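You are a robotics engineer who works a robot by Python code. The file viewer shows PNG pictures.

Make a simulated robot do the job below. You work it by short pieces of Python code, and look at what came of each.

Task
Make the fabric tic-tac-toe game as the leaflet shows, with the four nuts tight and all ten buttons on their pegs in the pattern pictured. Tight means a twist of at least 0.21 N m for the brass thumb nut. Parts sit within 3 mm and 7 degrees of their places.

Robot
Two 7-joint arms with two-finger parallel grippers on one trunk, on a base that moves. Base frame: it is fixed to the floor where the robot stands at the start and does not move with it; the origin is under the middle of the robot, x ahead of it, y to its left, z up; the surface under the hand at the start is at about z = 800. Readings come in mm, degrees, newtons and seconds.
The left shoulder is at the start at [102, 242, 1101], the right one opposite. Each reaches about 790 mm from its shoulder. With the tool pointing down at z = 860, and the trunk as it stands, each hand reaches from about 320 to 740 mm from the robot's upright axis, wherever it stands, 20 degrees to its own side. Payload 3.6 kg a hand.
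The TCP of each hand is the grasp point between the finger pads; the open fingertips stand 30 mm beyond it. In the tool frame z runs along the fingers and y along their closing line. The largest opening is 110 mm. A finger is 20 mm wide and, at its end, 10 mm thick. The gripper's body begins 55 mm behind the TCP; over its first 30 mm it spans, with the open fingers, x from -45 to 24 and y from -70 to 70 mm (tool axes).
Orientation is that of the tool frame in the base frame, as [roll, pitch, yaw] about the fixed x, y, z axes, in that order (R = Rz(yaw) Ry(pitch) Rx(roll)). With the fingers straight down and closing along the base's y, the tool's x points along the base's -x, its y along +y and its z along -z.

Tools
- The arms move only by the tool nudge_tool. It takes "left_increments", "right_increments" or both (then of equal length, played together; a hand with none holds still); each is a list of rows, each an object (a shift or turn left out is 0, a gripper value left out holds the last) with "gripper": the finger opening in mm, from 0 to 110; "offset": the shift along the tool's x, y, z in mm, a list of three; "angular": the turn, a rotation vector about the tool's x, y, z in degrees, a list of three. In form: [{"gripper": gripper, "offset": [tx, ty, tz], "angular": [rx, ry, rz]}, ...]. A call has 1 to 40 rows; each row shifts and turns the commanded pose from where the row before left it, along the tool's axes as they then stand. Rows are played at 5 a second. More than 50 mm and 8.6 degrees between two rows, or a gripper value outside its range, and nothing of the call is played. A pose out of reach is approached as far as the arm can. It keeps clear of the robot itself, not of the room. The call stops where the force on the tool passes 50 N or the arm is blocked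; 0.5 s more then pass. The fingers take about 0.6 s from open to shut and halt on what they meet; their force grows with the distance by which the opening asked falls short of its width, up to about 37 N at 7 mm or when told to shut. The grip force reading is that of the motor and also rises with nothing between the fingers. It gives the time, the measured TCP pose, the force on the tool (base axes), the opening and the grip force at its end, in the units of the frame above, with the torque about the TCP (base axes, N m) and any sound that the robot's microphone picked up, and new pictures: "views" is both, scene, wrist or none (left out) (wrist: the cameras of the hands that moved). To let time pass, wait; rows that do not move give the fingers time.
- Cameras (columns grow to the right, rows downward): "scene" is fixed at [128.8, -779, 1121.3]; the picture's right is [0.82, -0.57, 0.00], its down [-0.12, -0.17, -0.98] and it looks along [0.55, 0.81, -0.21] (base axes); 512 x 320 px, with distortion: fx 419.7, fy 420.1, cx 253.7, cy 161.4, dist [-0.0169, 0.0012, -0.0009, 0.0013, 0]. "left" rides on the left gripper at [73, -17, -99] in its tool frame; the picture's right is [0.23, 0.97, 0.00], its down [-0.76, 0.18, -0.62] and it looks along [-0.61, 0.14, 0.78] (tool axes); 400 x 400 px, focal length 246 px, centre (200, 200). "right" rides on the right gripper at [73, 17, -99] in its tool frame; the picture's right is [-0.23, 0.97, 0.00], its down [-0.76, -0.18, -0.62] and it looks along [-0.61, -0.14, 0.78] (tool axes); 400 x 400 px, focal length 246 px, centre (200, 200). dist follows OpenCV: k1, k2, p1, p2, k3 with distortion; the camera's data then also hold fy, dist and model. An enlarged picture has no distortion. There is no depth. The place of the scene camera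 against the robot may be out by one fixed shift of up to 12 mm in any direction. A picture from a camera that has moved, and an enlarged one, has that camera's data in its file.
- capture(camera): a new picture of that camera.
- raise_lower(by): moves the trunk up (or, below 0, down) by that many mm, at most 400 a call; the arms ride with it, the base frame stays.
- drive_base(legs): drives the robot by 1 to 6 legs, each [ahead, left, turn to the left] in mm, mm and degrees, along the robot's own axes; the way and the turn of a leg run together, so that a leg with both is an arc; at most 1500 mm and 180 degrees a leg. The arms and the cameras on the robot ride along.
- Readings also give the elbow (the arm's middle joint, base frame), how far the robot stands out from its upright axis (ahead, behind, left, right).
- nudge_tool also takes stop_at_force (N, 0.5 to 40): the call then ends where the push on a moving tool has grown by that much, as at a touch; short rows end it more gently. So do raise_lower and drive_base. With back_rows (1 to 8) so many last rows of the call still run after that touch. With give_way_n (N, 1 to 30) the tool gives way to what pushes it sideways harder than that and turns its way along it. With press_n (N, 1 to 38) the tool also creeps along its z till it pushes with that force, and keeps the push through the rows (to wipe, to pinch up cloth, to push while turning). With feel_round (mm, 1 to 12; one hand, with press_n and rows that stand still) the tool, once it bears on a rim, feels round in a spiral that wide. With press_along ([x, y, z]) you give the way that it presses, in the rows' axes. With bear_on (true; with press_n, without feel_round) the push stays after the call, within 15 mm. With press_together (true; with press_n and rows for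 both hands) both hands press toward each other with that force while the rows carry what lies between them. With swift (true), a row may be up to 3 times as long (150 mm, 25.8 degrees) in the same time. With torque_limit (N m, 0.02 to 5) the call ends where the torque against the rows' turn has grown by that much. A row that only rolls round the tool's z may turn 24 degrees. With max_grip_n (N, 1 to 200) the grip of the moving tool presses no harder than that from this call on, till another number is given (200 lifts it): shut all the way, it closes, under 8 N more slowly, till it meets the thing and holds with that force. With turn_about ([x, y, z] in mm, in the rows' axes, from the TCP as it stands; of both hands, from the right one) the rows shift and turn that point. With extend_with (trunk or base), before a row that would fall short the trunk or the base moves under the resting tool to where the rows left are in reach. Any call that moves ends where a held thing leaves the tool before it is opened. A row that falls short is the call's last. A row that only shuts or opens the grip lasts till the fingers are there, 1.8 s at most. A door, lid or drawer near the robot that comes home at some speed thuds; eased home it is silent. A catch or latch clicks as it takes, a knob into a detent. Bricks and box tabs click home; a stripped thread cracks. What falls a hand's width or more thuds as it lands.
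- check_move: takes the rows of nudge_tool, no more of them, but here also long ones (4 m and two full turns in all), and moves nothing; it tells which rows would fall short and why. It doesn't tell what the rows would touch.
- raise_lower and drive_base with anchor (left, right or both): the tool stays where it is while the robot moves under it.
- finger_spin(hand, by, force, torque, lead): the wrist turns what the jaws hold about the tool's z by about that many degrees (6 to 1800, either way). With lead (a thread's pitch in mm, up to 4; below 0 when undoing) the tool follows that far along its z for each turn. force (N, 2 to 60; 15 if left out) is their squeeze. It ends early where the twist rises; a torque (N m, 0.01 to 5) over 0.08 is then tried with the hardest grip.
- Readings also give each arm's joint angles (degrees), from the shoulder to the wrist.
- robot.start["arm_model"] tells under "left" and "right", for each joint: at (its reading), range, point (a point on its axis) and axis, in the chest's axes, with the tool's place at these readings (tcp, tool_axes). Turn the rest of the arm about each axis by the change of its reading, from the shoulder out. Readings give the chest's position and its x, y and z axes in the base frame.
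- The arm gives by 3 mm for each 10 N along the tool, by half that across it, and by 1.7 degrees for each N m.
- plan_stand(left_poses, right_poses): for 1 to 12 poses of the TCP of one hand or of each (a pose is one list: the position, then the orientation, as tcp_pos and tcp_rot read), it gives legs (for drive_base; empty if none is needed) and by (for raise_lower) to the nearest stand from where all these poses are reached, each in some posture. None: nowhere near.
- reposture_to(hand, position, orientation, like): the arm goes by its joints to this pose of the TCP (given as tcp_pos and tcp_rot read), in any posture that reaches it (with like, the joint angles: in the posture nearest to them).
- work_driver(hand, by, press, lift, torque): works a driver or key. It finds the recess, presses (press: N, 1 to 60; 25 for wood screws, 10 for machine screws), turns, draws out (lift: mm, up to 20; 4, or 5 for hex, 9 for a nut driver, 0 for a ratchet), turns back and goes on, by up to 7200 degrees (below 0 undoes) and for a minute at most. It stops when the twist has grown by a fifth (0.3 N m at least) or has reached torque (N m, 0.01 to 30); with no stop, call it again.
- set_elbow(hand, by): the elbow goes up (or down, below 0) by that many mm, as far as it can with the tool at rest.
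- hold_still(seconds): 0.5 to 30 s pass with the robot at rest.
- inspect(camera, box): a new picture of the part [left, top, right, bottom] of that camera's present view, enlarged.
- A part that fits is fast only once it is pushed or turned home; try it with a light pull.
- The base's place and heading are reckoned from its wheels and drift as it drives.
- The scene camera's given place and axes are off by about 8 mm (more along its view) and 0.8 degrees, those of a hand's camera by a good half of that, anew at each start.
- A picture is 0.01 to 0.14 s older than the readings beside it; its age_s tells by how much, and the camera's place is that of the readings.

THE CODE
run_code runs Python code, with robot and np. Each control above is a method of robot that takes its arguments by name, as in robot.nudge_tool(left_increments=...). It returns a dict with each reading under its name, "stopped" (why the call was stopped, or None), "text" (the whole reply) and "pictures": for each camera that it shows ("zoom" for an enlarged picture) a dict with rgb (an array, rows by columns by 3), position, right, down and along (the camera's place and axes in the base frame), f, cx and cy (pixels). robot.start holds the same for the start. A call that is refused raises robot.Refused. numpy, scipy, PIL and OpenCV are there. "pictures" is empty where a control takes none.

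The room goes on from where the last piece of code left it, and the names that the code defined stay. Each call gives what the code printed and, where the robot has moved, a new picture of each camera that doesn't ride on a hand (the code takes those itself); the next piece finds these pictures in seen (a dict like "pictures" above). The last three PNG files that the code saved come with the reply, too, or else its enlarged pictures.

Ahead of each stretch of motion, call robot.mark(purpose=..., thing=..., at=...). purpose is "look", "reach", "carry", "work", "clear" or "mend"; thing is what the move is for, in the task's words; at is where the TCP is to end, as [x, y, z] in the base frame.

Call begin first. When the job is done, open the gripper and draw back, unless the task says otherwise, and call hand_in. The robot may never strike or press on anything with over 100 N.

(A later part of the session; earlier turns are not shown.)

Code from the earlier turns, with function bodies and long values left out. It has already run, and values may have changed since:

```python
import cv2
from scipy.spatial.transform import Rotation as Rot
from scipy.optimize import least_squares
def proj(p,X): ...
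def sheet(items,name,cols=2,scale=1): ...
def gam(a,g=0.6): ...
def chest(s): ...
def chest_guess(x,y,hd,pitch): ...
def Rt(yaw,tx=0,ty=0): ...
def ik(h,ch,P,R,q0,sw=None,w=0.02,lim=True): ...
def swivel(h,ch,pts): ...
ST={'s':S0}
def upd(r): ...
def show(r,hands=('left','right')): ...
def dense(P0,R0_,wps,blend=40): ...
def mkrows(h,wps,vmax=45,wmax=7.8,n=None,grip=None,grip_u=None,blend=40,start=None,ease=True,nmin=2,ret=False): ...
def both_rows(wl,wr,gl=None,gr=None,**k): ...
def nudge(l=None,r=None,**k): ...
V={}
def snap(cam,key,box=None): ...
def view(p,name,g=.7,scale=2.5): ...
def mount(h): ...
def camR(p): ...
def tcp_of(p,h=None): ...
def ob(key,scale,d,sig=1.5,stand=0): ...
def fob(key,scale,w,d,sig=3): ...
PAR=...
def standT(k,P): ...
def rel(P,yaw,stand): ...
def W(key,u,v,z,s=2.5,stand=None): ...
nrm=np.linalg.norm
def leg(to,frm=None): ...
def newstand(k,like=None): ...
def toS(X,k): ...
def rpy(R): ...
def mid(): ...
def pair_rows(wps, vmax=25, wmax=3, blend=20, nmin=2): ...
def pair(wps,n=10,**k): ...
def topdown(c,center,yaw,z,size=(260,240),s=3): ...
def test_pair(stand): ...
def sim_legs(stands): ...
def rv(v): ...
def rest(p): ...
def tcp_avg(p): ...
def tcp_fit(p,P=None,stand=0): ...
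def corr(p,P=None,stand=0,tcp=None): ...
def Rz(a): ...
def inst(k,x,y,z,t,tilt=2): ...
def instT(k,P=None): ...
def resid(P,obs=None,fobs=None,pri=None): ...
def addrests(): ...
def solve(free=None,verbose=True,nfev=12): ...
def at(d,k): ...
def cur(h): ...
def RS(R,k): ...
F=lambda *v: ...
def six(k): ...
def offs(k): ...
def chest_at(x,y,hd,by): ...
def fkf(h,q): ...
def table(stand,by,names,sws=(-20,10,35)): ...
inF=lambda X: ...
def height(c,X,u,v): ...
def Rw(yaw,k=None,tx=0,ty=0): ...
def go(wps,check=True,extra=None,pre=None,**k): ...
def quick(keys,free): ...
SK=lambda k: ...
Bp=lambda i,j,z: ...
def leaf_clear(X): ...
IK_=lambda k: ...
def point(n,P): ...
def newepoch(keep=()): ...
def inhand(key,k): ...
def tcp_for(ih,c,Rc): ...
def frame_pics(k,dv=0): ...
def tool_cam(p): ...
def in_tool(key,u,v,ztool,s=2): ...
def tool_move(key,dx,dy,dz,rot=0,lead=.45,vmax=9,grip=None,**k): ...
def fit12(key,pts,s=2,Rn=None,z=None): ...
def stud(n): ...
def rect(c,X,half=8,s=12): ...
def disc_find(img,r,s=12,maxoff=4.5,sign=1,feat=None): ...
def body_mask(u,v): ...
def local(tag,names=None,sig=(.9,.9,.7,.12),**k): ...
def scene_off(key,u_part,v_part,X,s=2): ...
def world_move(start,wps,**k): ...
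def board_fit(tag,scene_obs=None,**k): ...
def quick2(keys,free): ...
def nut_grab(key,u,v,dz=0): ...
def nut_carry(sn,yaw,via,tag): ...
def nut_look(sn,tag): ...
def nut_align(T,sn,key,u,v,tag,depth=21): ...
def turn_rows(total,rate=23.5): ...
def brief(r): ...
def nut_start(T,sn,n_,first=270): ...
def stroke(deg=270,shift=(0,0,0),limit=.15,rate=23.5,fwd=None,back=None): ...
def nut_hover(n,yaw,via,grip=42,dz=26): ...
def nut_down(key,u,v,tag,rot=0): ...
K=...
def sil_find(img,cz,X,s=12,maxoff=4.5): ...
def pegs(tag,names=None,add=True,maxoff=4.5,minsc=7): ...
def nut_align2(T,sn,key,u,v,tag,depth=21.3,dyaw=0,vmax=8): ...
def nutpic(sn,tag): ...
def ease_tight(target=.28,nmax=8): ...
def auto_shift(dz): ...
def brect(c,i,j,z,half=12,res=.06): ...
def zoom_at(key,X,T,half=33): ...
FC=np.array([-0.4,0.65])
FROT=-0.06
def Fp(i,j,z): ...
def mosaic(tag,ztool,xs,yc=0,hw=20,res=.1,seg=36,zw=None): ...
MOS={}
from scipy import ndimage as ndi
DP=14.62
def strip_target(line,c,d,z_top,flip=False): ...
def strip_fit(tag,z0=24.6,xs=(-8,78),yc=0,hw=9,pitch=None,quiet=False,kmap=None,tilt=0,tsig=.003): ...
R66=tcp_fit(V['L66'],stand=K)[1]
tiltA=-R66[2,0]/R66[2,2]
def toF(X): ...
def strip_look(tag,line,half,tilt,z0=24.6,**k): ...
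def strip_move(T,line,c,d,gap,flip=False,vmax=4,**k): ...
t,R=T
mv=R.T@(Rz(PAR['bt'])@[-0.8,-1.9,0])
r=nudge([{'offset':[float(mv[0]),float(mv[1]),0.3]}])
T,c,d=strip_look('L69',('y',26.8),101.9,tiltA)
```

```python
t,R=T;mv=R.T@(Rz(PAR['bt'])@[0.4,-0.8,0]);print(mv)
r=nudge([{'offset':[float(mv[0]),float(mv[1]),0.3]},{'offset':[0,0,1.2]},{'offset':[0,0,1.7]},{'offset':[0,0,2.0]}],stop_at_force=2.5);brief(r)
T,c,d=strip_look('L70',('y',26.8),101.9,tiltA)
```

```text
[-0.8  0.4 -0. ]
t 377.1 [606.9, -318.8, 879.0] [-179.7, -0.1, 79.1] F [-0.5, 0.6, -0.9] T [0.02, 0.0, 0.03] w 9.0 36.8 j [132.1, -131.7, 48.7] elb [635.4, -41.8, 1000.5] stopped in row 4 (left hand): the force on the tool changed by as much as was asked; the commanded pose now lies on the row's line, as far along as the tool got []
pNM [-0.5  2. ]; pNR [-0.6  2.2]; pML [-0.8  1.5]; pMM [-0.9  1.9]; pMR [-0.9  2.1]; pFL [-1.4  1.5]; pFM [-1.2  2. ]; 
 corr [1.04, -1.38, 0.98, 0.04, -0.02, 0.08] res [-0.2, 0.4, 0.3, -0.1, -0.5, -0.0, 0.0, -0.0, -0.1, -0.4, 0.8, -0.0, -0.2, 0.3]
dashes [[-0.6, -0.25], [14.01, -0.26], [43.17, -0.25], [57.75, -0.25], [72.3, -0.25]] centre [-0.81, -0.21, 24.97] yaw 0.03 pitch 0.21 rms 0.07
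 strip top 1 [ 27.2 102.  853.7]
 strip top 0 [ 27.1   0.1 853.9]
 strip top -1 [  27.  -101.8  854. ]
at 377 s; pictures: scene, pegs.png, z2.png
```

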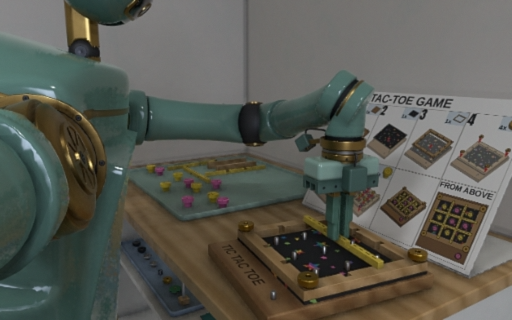

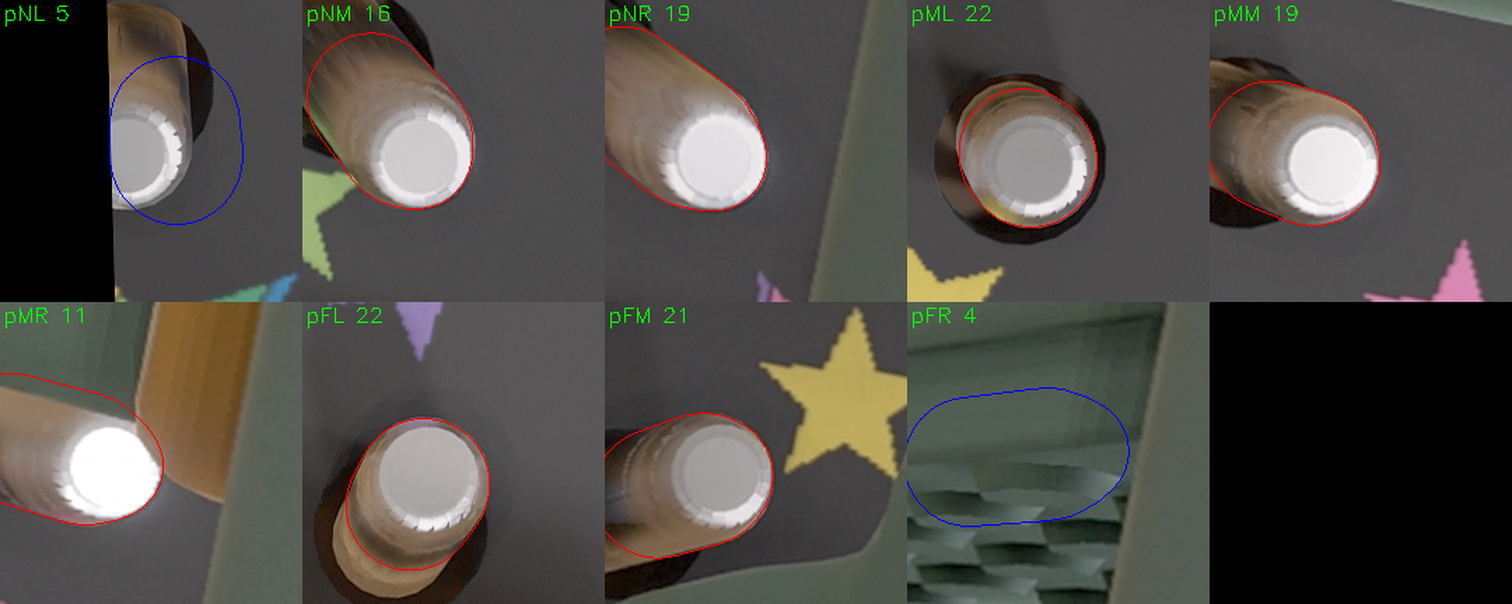

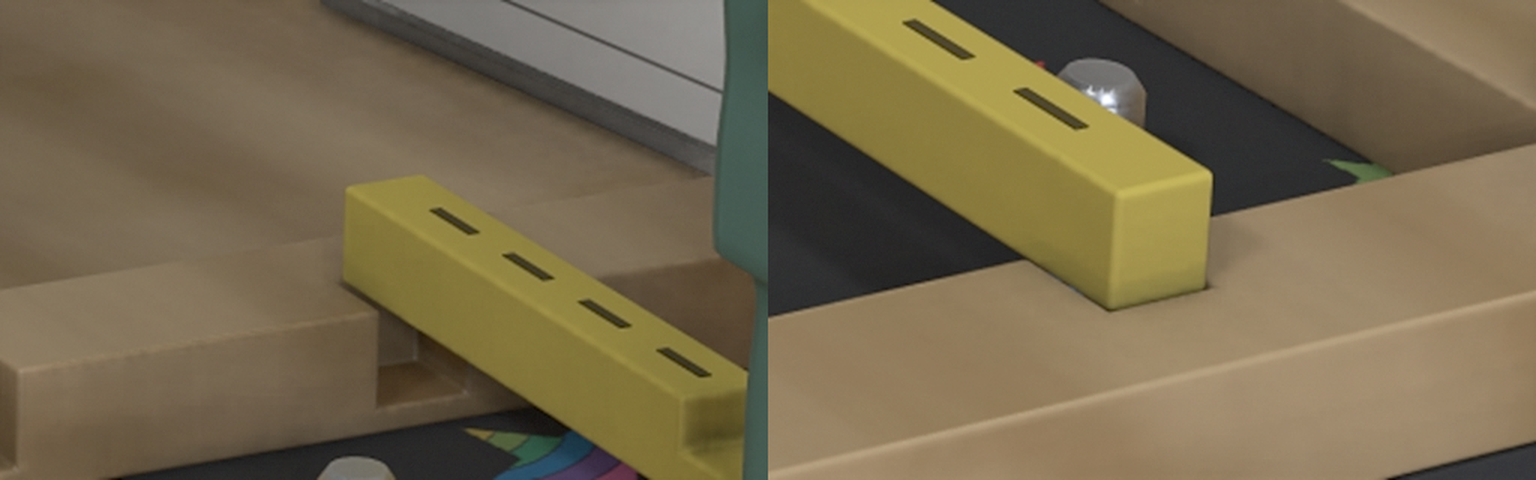

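```python
r=nudge([{'offset':[0,0,1.0]},{'offset':[0,0,1.5]}]+[{'offset':[0,0,2.5]}]*4,stop_at_force=4);brief(r)
T,c,d=strip_look('L71',('y',26.8),101.9,tiltA,tsig=.02)
```

```text
t 378.4 [606.2, -320.5, 876.9] [-179.6, -0.1, 79.2] F [-0.1, -0.1, -0.3] T [-0.01, -0.02, 0.03] w 9.0 37.2 j [131.6, -131.4, 48.6] elb [633.9, -37.6, 1000.3] stopped in row 4 (left hand): the force on the tool changed by as much as was asked; the commanded pose now lies on the row's line, as far along as the tool got []
pNM [-1.5  0. ]; pNR [-1.7 -0.2]; pML [-1.2  0. ]; pMM [-1.4 -0. ]; pMR [-2.4  1.5]; pFL [-1.3  0. ]; pFM [-1.3 -0. ]; 
 corr [1.34, -0.06, -0.13, 0.01, -0.05, 0.1] res [-0.1, -0.3, 0.3, -0.7, -0.5, -0.2, -0.1, -0.3, 4.4, 5.1, 0.1, 0.5, -0.4, 0.0]
dashes [[-0.64, -0.25], [13.92, -0.24], [43.06, -0.2], [57.66, -0.2], [72.27, -0.18]] centre [-0.83, -0.21, 24.93] yaw 0.03 pitch -0.25 rms 0.16
 strip top 1 [ 26.7 102.2 851.8]
 strip top 0 [ 26.8   0.3 851.2]
 strip top -1 [  26.8 -101.6  850.6]
at 378 s; pictures: scene, pegs.png, z2.png
```

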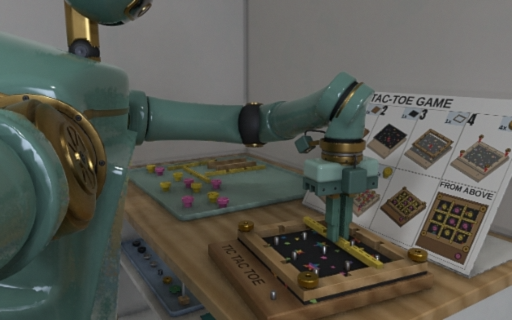

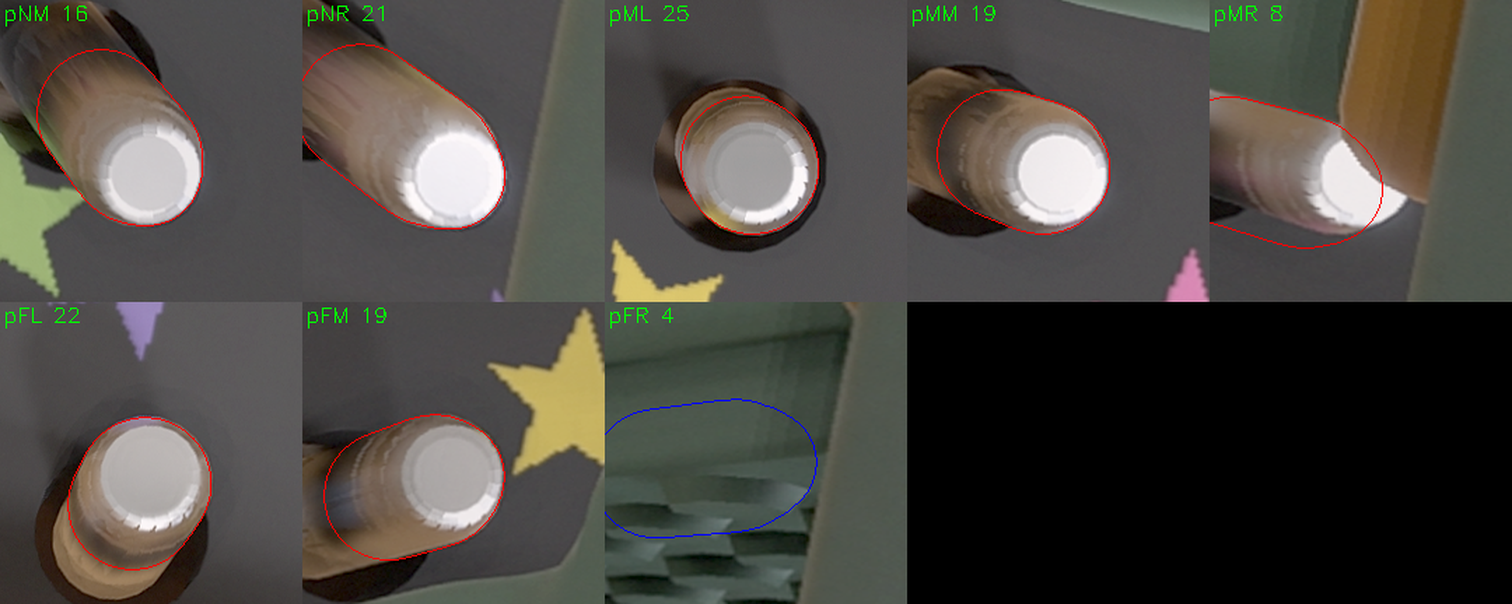

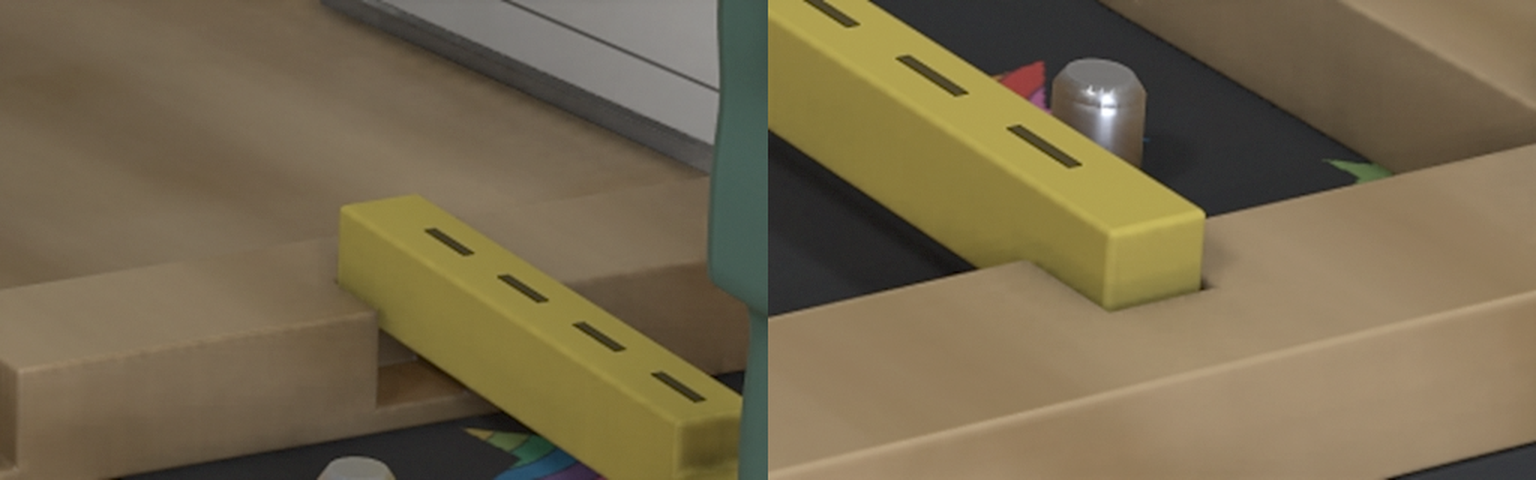

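```python
robot.mark(purpose='work',thing='long strip',at=(np.array(ST['s']['left_tcp_pos'])-[0,0,8]).tolist())
r=nudge([{'offset':[0,0,0]}]*6,press_n=7);brief(r)
T,c,d=strip_look('L72',('y',26.8),101.9,tiltA,tsig=.02)
```

```text
t 379.8 [608.4, -320.1, 868.1] [-179.7, 0.2, 79.2] F [-1.1, -1.2, 5.7] T [-0.07, 0.07, 0.04] w 9.0 36.8 j [130.0, -130.8, 47.8] elb [636.4, -35.7, 993.4]  []
pNM [0.3 0.3]; pML [0.1 0.1]; pMM [0.1 0.3]; pFL [-0.1  0.1]; pFM [-0.   0.3]; 
 corr [-0.03, -0.07, 0.41, 0.01, 0.0, 0.02] res [-0.1, 0.0, -0.2, 0.1, -0.1, -0.0, 0.4, 0.0, -0.0, -0.1]
dashes [[-0.65, -0.25], [13.93, -0.25], [43.11, -0.25], [57.7, -0.25], [72.3, -0.25]] centre [-0.8, -0.22, 24.87] yaw -0.01 pitch -0.07 rms 0.08
 strip top 1 [ 26.8 102.1 843.7]
 strip top 0 [ 26.9   0.2 843.9]
 strip top -1 [  27.  -101.7  844.1]
at 380 s; pictures: scene, pegs.png, z2.png
```

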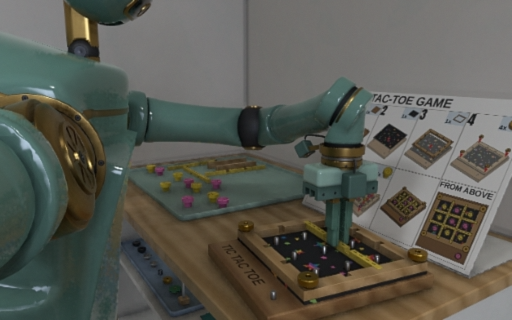

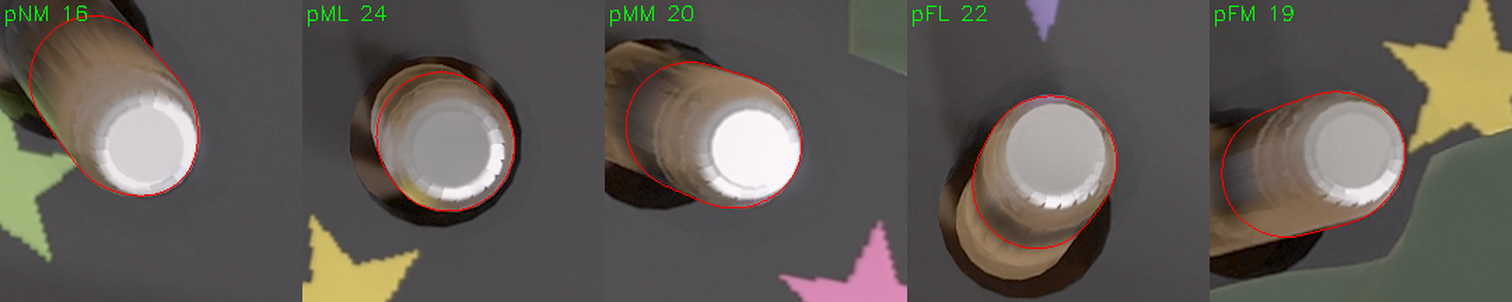

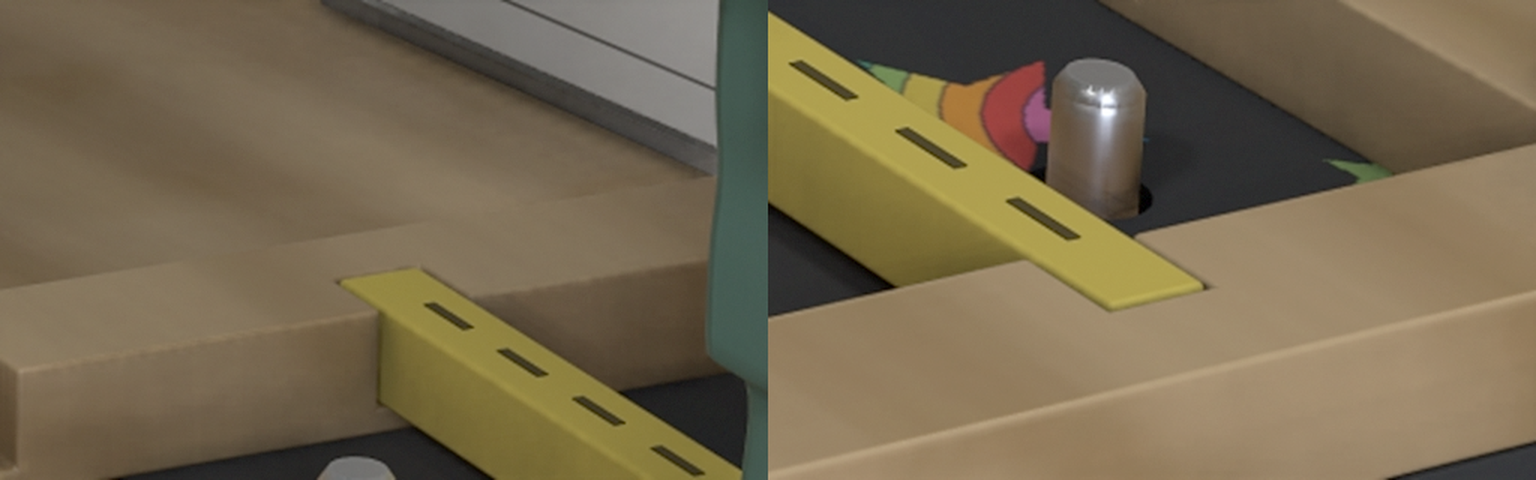

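```python
t,R=cur('left')
cB=toS([802.5,284.5,806.3],K)
robot.mark(purpose='clear',thing='long strip',at=(t+[0,0,45]).tolist())
r=nudge([{'gripper':14.5}]);brief(r)
robot.mark(purpose='reach',thing='long strip',at=[float(cB[0]),float(cB[1]),840])
r=go([(t+[0,0,52],R),(np.array([655,10,930.]),Rw(125)),(cB+[0,0,108],Rw(174.1)),(cB+[0,0,78],)],blend=[26,150,18],grip=26,grip_u=.9)
p=snap('left','L73');view(p,'z1.png',.7,2.5)
im=mosaic('L73',None,(-115,85),yc=5,hw=35,res=.1,zw=817.1)
sheet([im[:,:1000],im[:,1000:]],'z2.png',cols=1,scale=1.2)
print(tcp_fit(V['L73'],stand=K)[0],rpy(tcp_fit(V['L73'],stand=K)[1]))
```

```text
t 380.9 [608.6, -320.4, 867.8] [-179.5, 0.0, 79.2] F [0.0, 0.2, 0.9] T [0.0, 0.0, -0.01] w 15.0 0.0 j [130.0, -130.7, 47.8] elb [636.4, -35.7, 993.4]  []
t 385.0 stopped None base [123.7, -144.8, -21.3] out [522.0, 304.0, 713.0, 615.0] chest [227.2, -185.5, 1037.5]
  left [795.8, 292.6, 884.5] [-180.0, 0.3, 174.8] F [-0.1, 0.5, -0.3] T [0.01, 0.01, 0.04] w 25.6 0.0 
     q [101.0, 82.4, -72.8, 67.2, 127.4, -122.4, 42.8] elb [507.1, 289.9, 1030.3]
  ["left joints allow a turn about the tool's z of: [210.0, -130.0]"]
[803.1 285.5 884.5] [-179.98, 0.28, 174.17]
at 385 s; pictures: scene, z1.png, z2.png
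```

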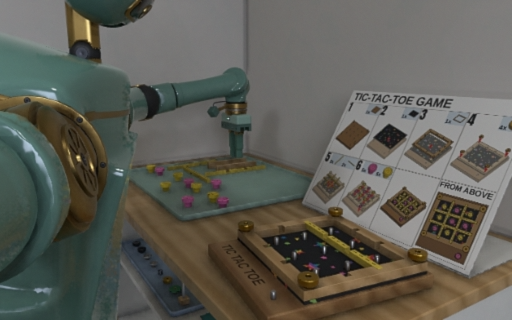

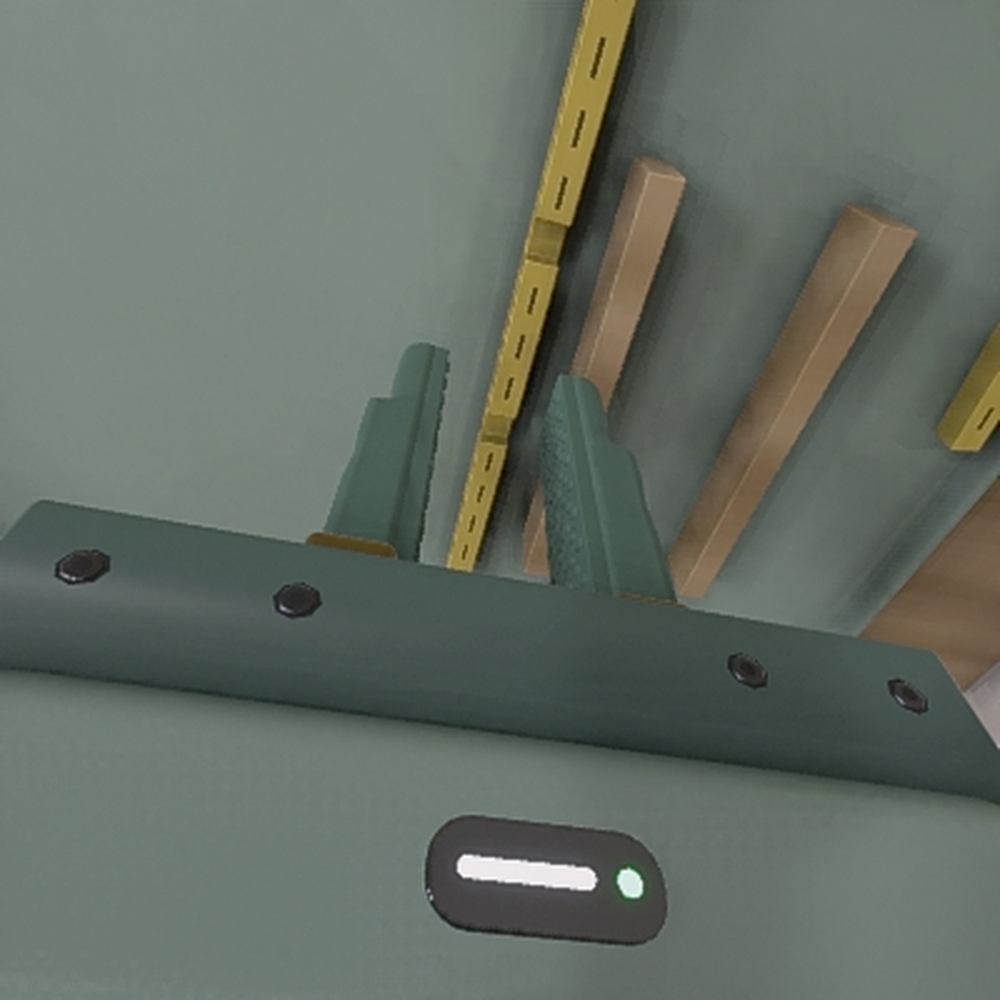

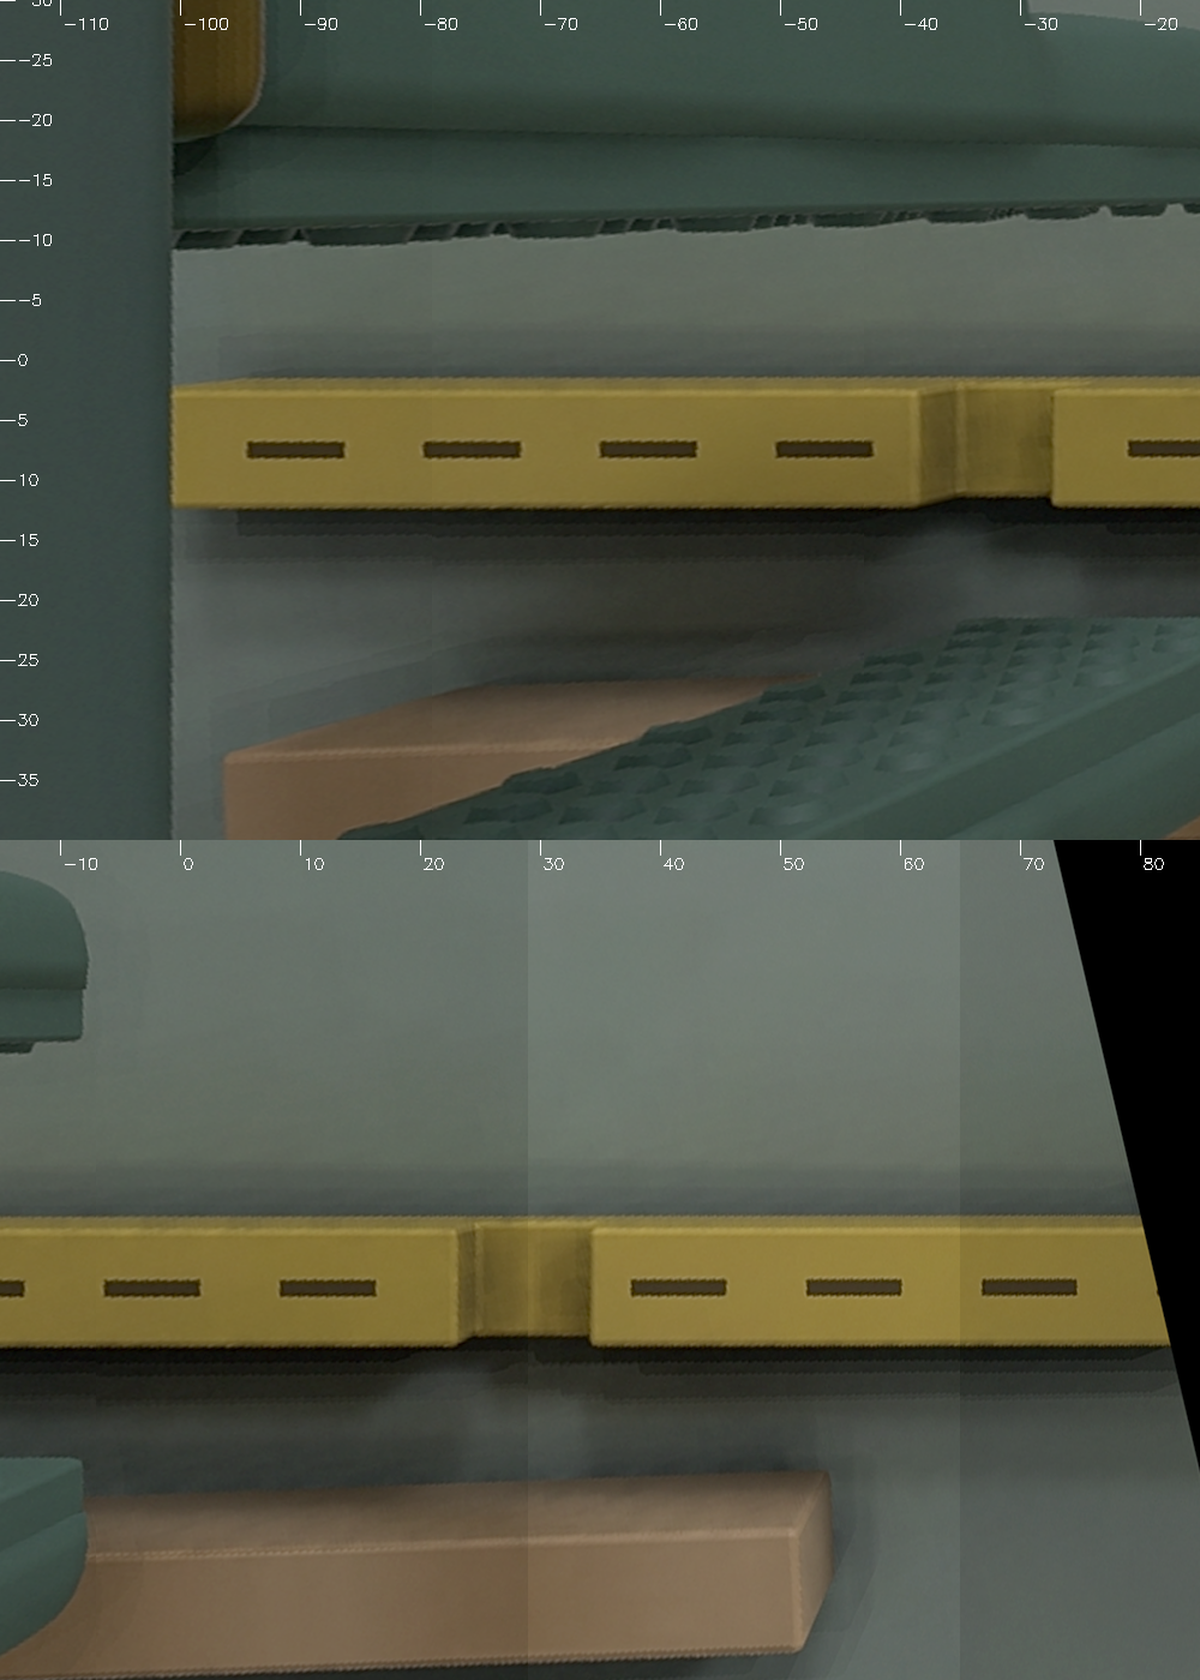

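```python
r=tool_move('L73',-2.3,7.35-1.9,27.5,rot=-0.09,grip=16,vmax=11)
t,R=tcp_fit(snap('left','L74'),stand=K);print(t,rpy(R))
c,d,im=strip_fit('L74s',t[2]-817.1,tilt=-R[2,0]/R[2,2],hw=10)
im=mosaic('L74',None,(-20,80),yc=8,hw=25,res=.1,zw=817.1,seg=25)
sheet([im],'z1.png',cols=1,scale=1.4)
```

```text
t 386.4 stopped None base [123.7, -144.8, -21.3] out [521.0, 304.0, 719.0, 615.0] chest [227.2, -185.5, 1037.5]
  left [798.4, 297.0, 856.9] [179.9, 0.2, 174.8] F [-0.2, -0.3, -0.1] T [0.0, 0.04, 0.03] w 15.9 0.0 
     q [97.0, 82.3, -73.6, 65.9, 124.7, -115.4, 37.7] elb [508.5, 292.0, 1027.1]
  ["left joints allow a turn about the tool's z of: [210.0, -130.0]"]
[804.4 290.7 856.2] [179.93, 0.23, 174.17]
dashes [[-0.19, 1.91], [14.4, 1.9], [43.65, 1.85], [58.27, 1.85], [72.88, 1.8]] centre [-0.2, 1.92, 39.14] yaw -0.10 pitch -0.18 rms 0.26
at 386 s; pictures: scene, z1.png
```

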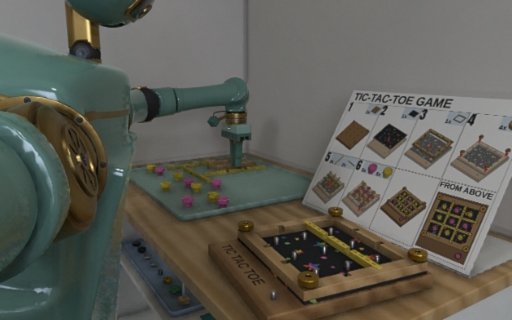

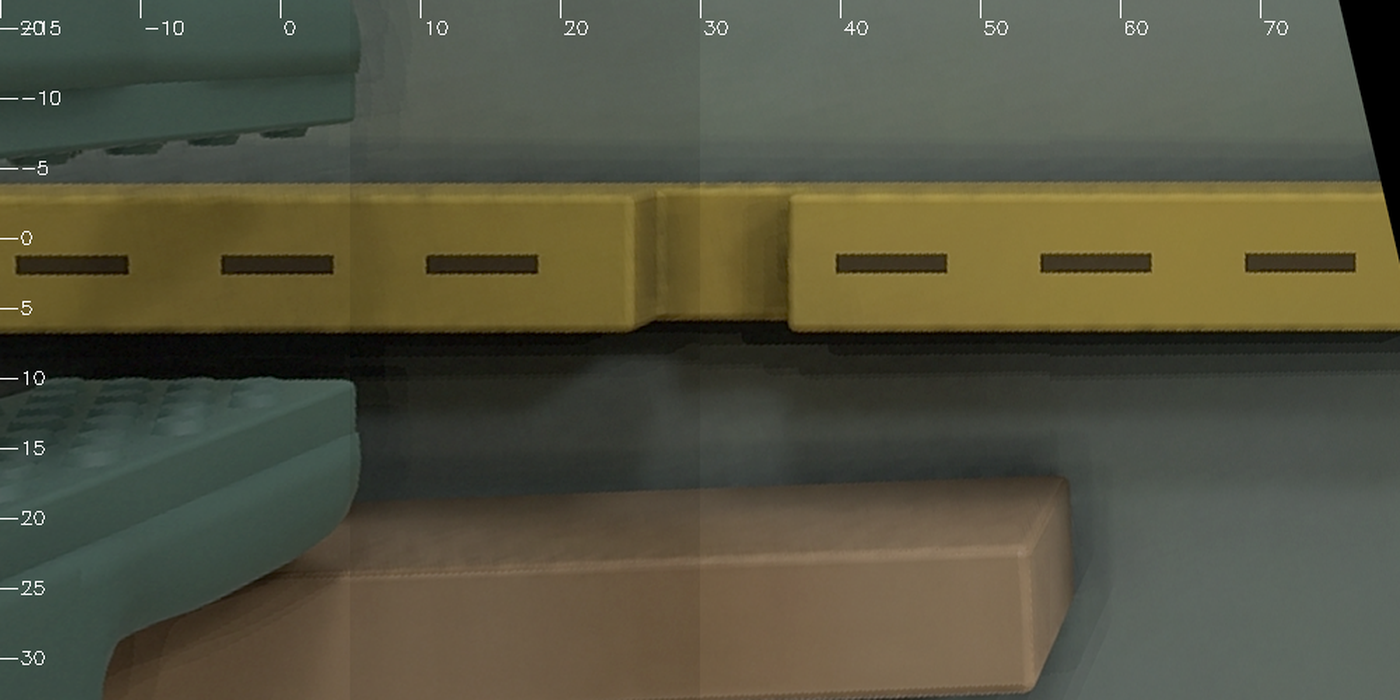

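```python
r=tool_move('L74',-0.2,0.0,16.0,vmax=5,lead=.3,stop_at_force=4)
if not r['stopped']:
    r=nudge([{'gripper':0}]);brief(r)
    t,R=tcp_fit(snap('left','L75'),stand=K);tiltB=-R[2,0]/R[2,2]
    c,d,im=strip_fit('L75s',t[2]-817.1,tilt=tiltB,tsig=.001);sheet([im],'z1.png',cols=1,scale=.8)
    def strip_carry(line,c,d,via,flip=False,gap=9,thing='long strip',lift=62):
        P,Rr=strip_target(line,c,d,843.9+10.8+gap,flip)
        t,R=cur('left');Ps=toS(P,K);Rs=standT(K,PAR)[0].T@Rr
        robot.mark(purpose='carry',thing=thing,at=(Ps-[0,0,11+gap]).tolist())
        return go([(t+[0,0,lift],)]+via+[(Ps+[0,0,36],Rs),(Ps,)],blend=[32]+[120]*len(via)+[24])
    if 8<r['left_gripper_width']<10.5 and abs(c[0])<3:
        r=strip_carry(('y',-26.8),c,d,[(np.array([600,30,928.]),Rw(100))])
        if r: T,c,d=strip_look('L76',('y',-26.8),101.9,tiltB,z0=c[2])
```

```text
t 387.7 stopped None base [123.7, -144.8, -21.3] out [519.0, 304.0, 718.0, 615.0] chest [227.3, -185.6, 1037.5]
  left [798.3, 297.8, 841.3] [179.9, 0.2, 174.8] F [-0.2, -0.3, 0.9] T [-0.01, -0.01, -0.01] w 15.9 0.2 
     q [94.7, 82.5, -74.2, 66.1, 123.6, -111.5, 35.8] elb [507.5, 290.2, 1025.0]
  ["left joints allow a turn about the tool's z of: [210.0, -130.0]"]
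t 388.4 [798.5, 297.9, 841.6] [-180.0, 0.2, 174.8] F [0.0, 0.7, -0.8] T [0.05, 0.01, 0.0] w 8.9 37.0 j [123.6, -111.6, 35.8] elb [506.6, 292.0, 1020.8]  []
dashes [[-0.23, -0.29], [14.36, -0.25], [43.48, -0.28], [58.05, -0.28], [72.61, -0.29]] centre [-0.47, -0.22, 23.8] yaw -0.03 pitch -0.19 rms 0.37
t 393.0 stopped None base [123.7, -144.8, -21.3] out [522.0, 304.0, 343.0, 616.0] chest [225.7, -185.7, 1040.7]
  left [555.0, -309.9, 884.7] [179.8, 0.0, 79.4] F [-0.2, 0.7, 0.0] T [0.04, 0.01, 0.02] w 8.9 37.1 
     q [105.3, 13.8, -79.7, 105.5, 133.4, -124.5, 55.8] elb [639.9, -37.0, 1023.6]
  ["left joints allow a turn about the tool's z of: [250.0, -170.0]"]
pNL [-0.6  0.1]; pNM [-0.7 -0. ]; pNR [-0.9 -0.4]; pML [-0.6  0. ]; pMM [-0.6  0. ]; pMR [-4.1  0.3]; pFL [-0.7  0. ]; pFM [-0.5  0. ]; pFR [-0.5 -0.4]; 
 corr [0.67, -0.13, -0.17, 0.04, -0.03, 0.03] res [-0.3, 0.2, -0.1, -0.3, 0.3, -0.9, -0.0, -0.2, -0.2, 0.2, 13.6, 1.5, 0.5, 0.1, -0.5, 0.3, -0.5, -0.7]
dashes [[-0.5, -0.2], [14.1, -0.2], [43.34, -0.18], [57.98, -0.17], [72.57, -0.15]] centre [-0.5, -0.21, 23.82] yaw 0.02 pitch -0.14 rms 0.25
 strip top 1 [-25.8 102.7 860.3]
 strip top 0 [-25.4   0.8 860. ]
 strip top -1 [ -25.  -101.   859.7]
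at 393 s; pictures: scene, z1.png, pegs.png, z2.png
```

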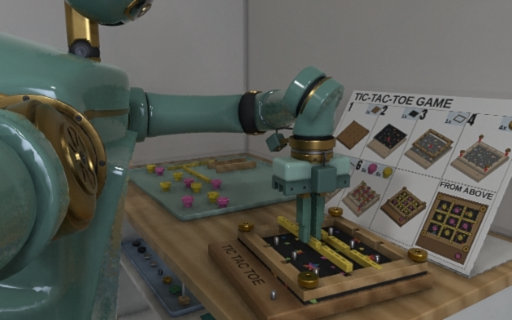

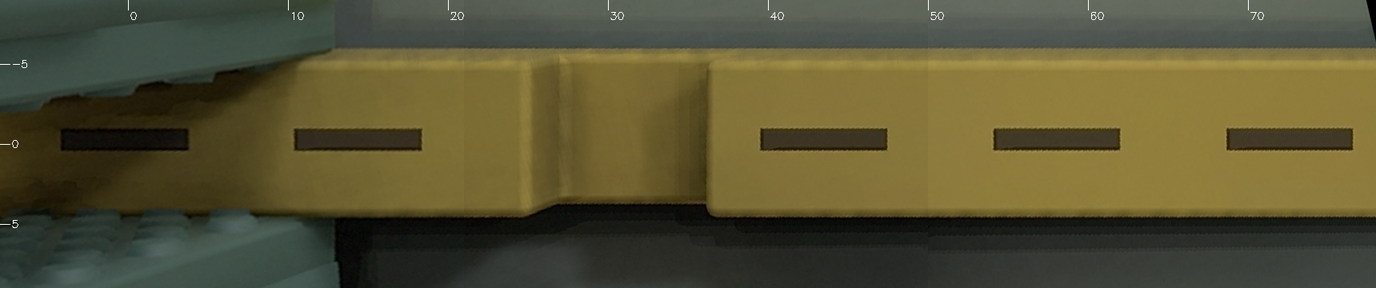

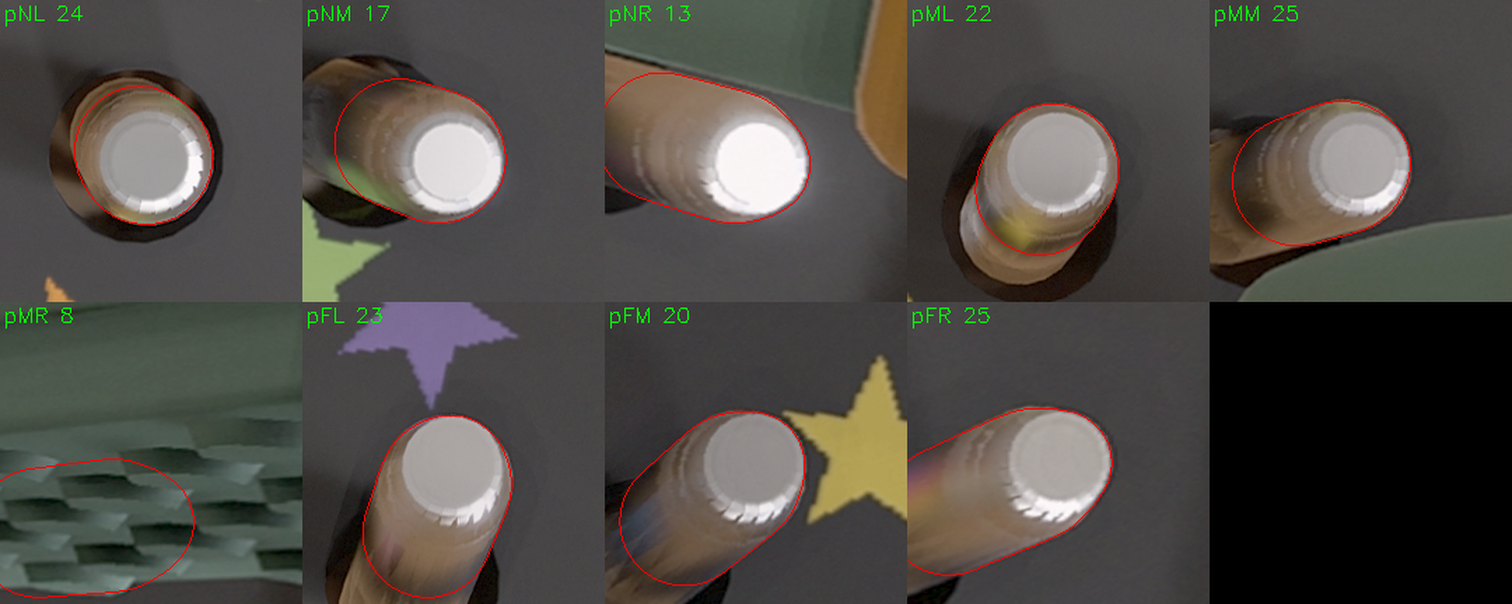

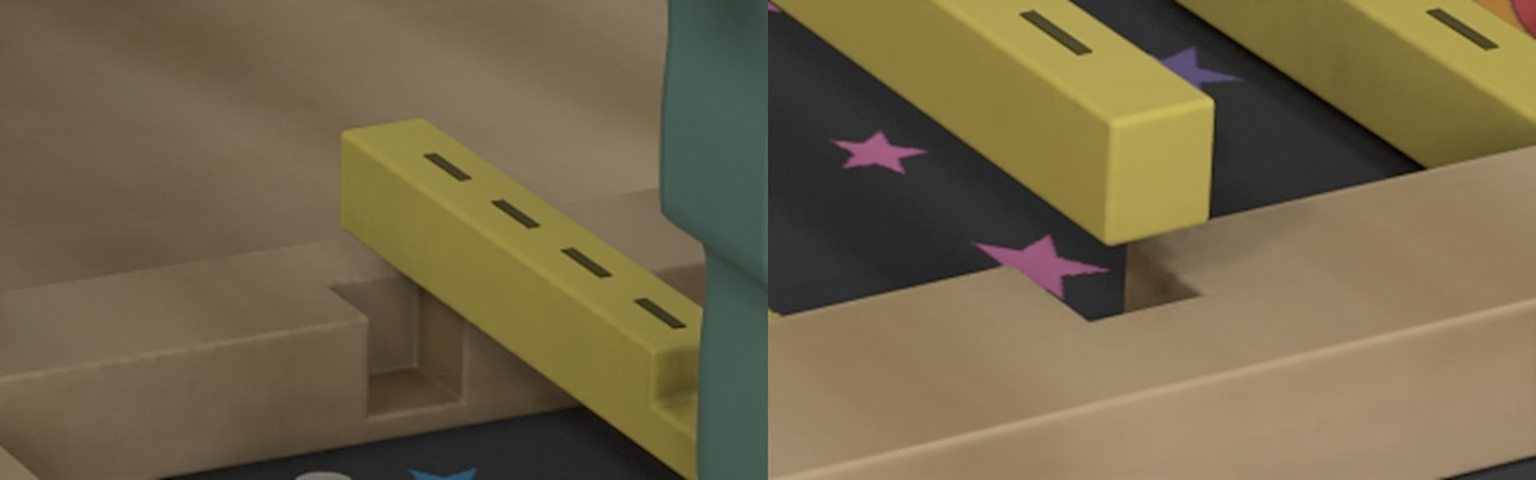

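```python
pegs.__defaults__=(None,True,4.5,11)
T,c,d=strip_look('L76',('y',-26.8),101.9,tiltB,z0=c[2])
r=strip_move(T,('y',-26.6),c,d,1.3)
T,c,d=strip_look('L77',('y',-26.8),101.9,tiltB,z0=c[2])
```

```text
pNL [-0.6  0.1]; pNM [-0.7 -0. ]; pNR [-0.9 -0.4]; pML [-0.6  0. ]; pMM [-0.6  0. ]; pFL [-0.7  0. ]; pFM [-0.6  0. ]; pFR [-0.5 -0.3]; 
 corr [0.64, -0.14, -0.19, 0.07, -0.05, 0.01] res [-0.3, 0.4, -0.0, -0.1, 0.4, -0.6, -0.0, -0.1, -0.1, 0.3, 0.5, -0.0, 0.0, 0.3, -0.4, -0.3]
dashes [[-0.5, -0.2], [14.11, -0.2], [43.34, -0.18], [57.98, -0.17], [72.58, -0.15]] centre [-0.5, -0.2, 23.83] yaw 0.02 pitch -0.14 rms 0.24
 strip top 1 [-25.8 102.8 860.3]
 strip top 0 [-25.4   0.8 859.9]
 strip top -1 [ -25.1 -101.   859.6]
move [-0.8 -1.1  3.9] [ 0.3 -0.2  0.2]
t 393.7 stopped None base [123.7, -144.8, -21.3] out [521.0, 304.0, 343.0, 616.0] chest [225.6, -185.9, 1040.6]
  left [553.9, -312.4, 880.6] [179.9, 0.4, 78.9] F [0.8, 0.2, -0.6] T [-0.01, 0.0, 0.0] w 8.9 36.5 
     q [104.5, 13.7, -79.5, 105.7, 132.7, -124.2, 55.3] elb [637.4, -40.5, 1021.0]
  ["left joints allow a turn about the tool's z of: [250.0, -170.0]"]
pNL [0.2 0.5]; pNM [0.3 1. ]; pML [-0.3  0.5]; pMM [-0.1  1.1]; pFL [-0.8  0.7]; pFM [-0.5  1.2]; pFR [-0.3  1.4]; 
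 corr [-0.09, -0.44, 1.15, 0.06, -0.02, -0.01] res [-0.3, 0.4, -0.1, -0.0, 0.3, -0.4, -0.1, 0.3, 0.5, 0.1, -0.1, 0.2, -0.3, -0.5]
dashes [[-0.5, -0.2], [14.11, -0.19], [43.36, -0.16], [57.98, -0.15], [72.58, -0.15]] centre [-0.5, -0.2, 23.85] yaw 0.03 pitch -0.12 rms 0.29
 strip top 1 [-27.  100.7 856.7]
 strip top 0 [-27.5  -1.2 857.1]
 strip top -1 [ -28.  -103.1  857.5]
at 394 s; pictures: scene, pegs.png, z2.png
```

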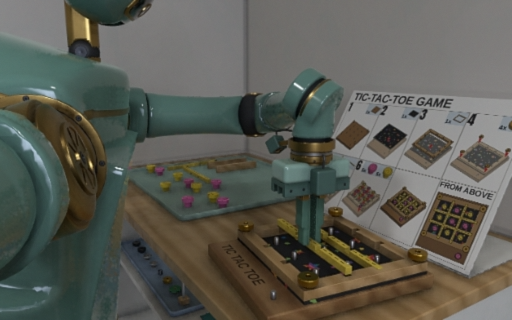

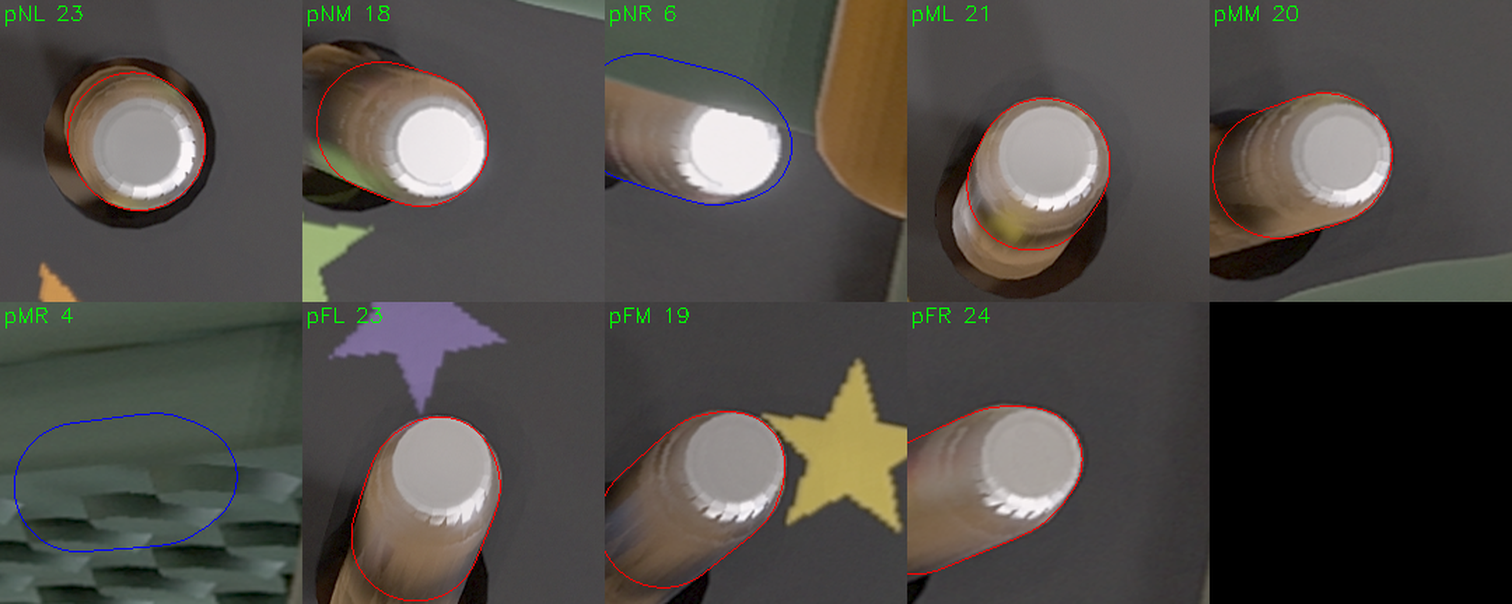

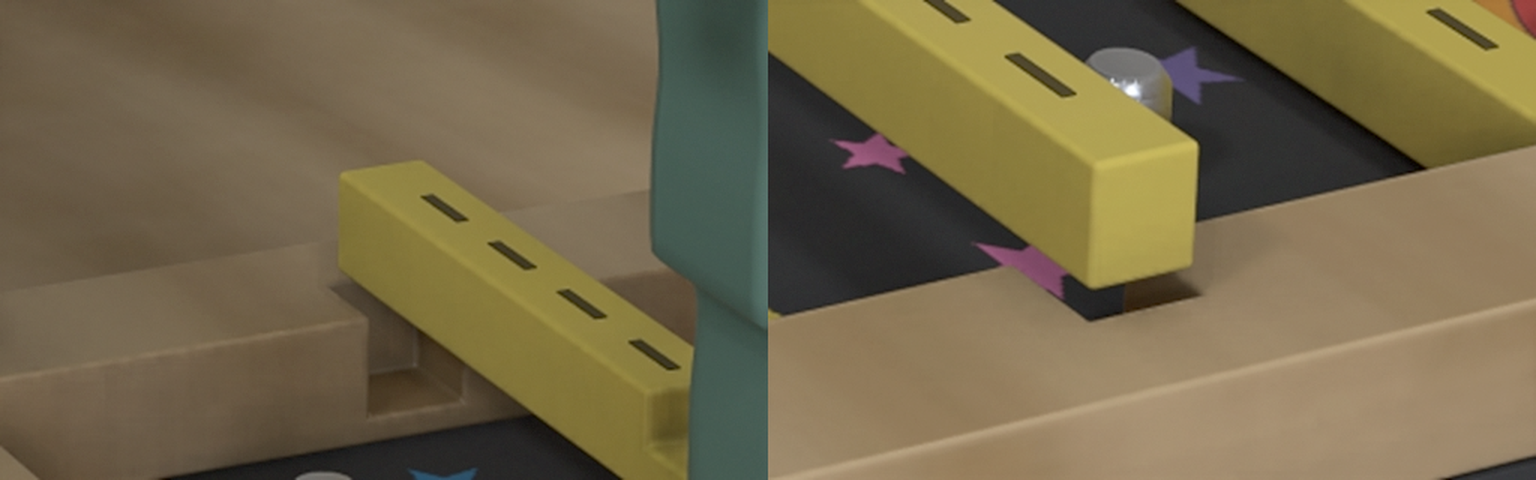

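```python
r=strip_move(T,('y',-26.65),c,d,0.6)
T,c,d=strip_look('L78',('y',-26.8),101.9,tiltB,z0=c[2])
```

```text
move [1.1 0.8 1.8] [ 0.   0.2 -0.3]
t 394.6 stopped None base [123.7, -144.8, -21.3] out [522.0, 304.0, 342.0, 616.0] chest [225.7, -185.8, 1040.6]
  left [553.8, -310.4, 879.2] [-180.0, 0.0, 79.3] F [0.0, 0.4, -0.1] T [0.01, -0.01, -0.04] w 8.9 36.6 
     q [104.6, 13.7, -79.8, 105.5, 132.6, -124.2, 55.5] elb [638.2, -38.8, 1021.0]
  ["left joints allow a turn about the tool's z of: [250.0, -170.0]"]
pNL [-1.   0.8]; pNM [-1.   1.1]; pML [-1.4  0.8]; pMM [-1.3  1.1]; pFL [-1.7  0.8]; pFM [-1.6  1.2]; pFR [-1.5  1.3]; 
 corr [1.15, -0.72, 0.79, 0.05, -0.02, 0.05] res [-0.4, 0.2, 0.2, 0.1, 0.3, 0.0, -0.1, 0.0, 0.4, -0.1, -0.0, 0.3, -0.3, -0.4]
dashes [[-0.5, -0.2], [14.11, -0.19], [43.36, -0.15], [57.98, -0.15], [72.58, -0.15]] centre [-0.5, -0.2, 23.86] yaw 0.03 pitch -0.13 rms 0.27
 strip top 1 [-26.6 101.4 855.4]
 strip top 0 [-26.4  -0.5 855.2]
 strip top -1 [ -26.3 -102.4  854.9]
at 395 s; pictures: scene, pegs.png, z2.png
```

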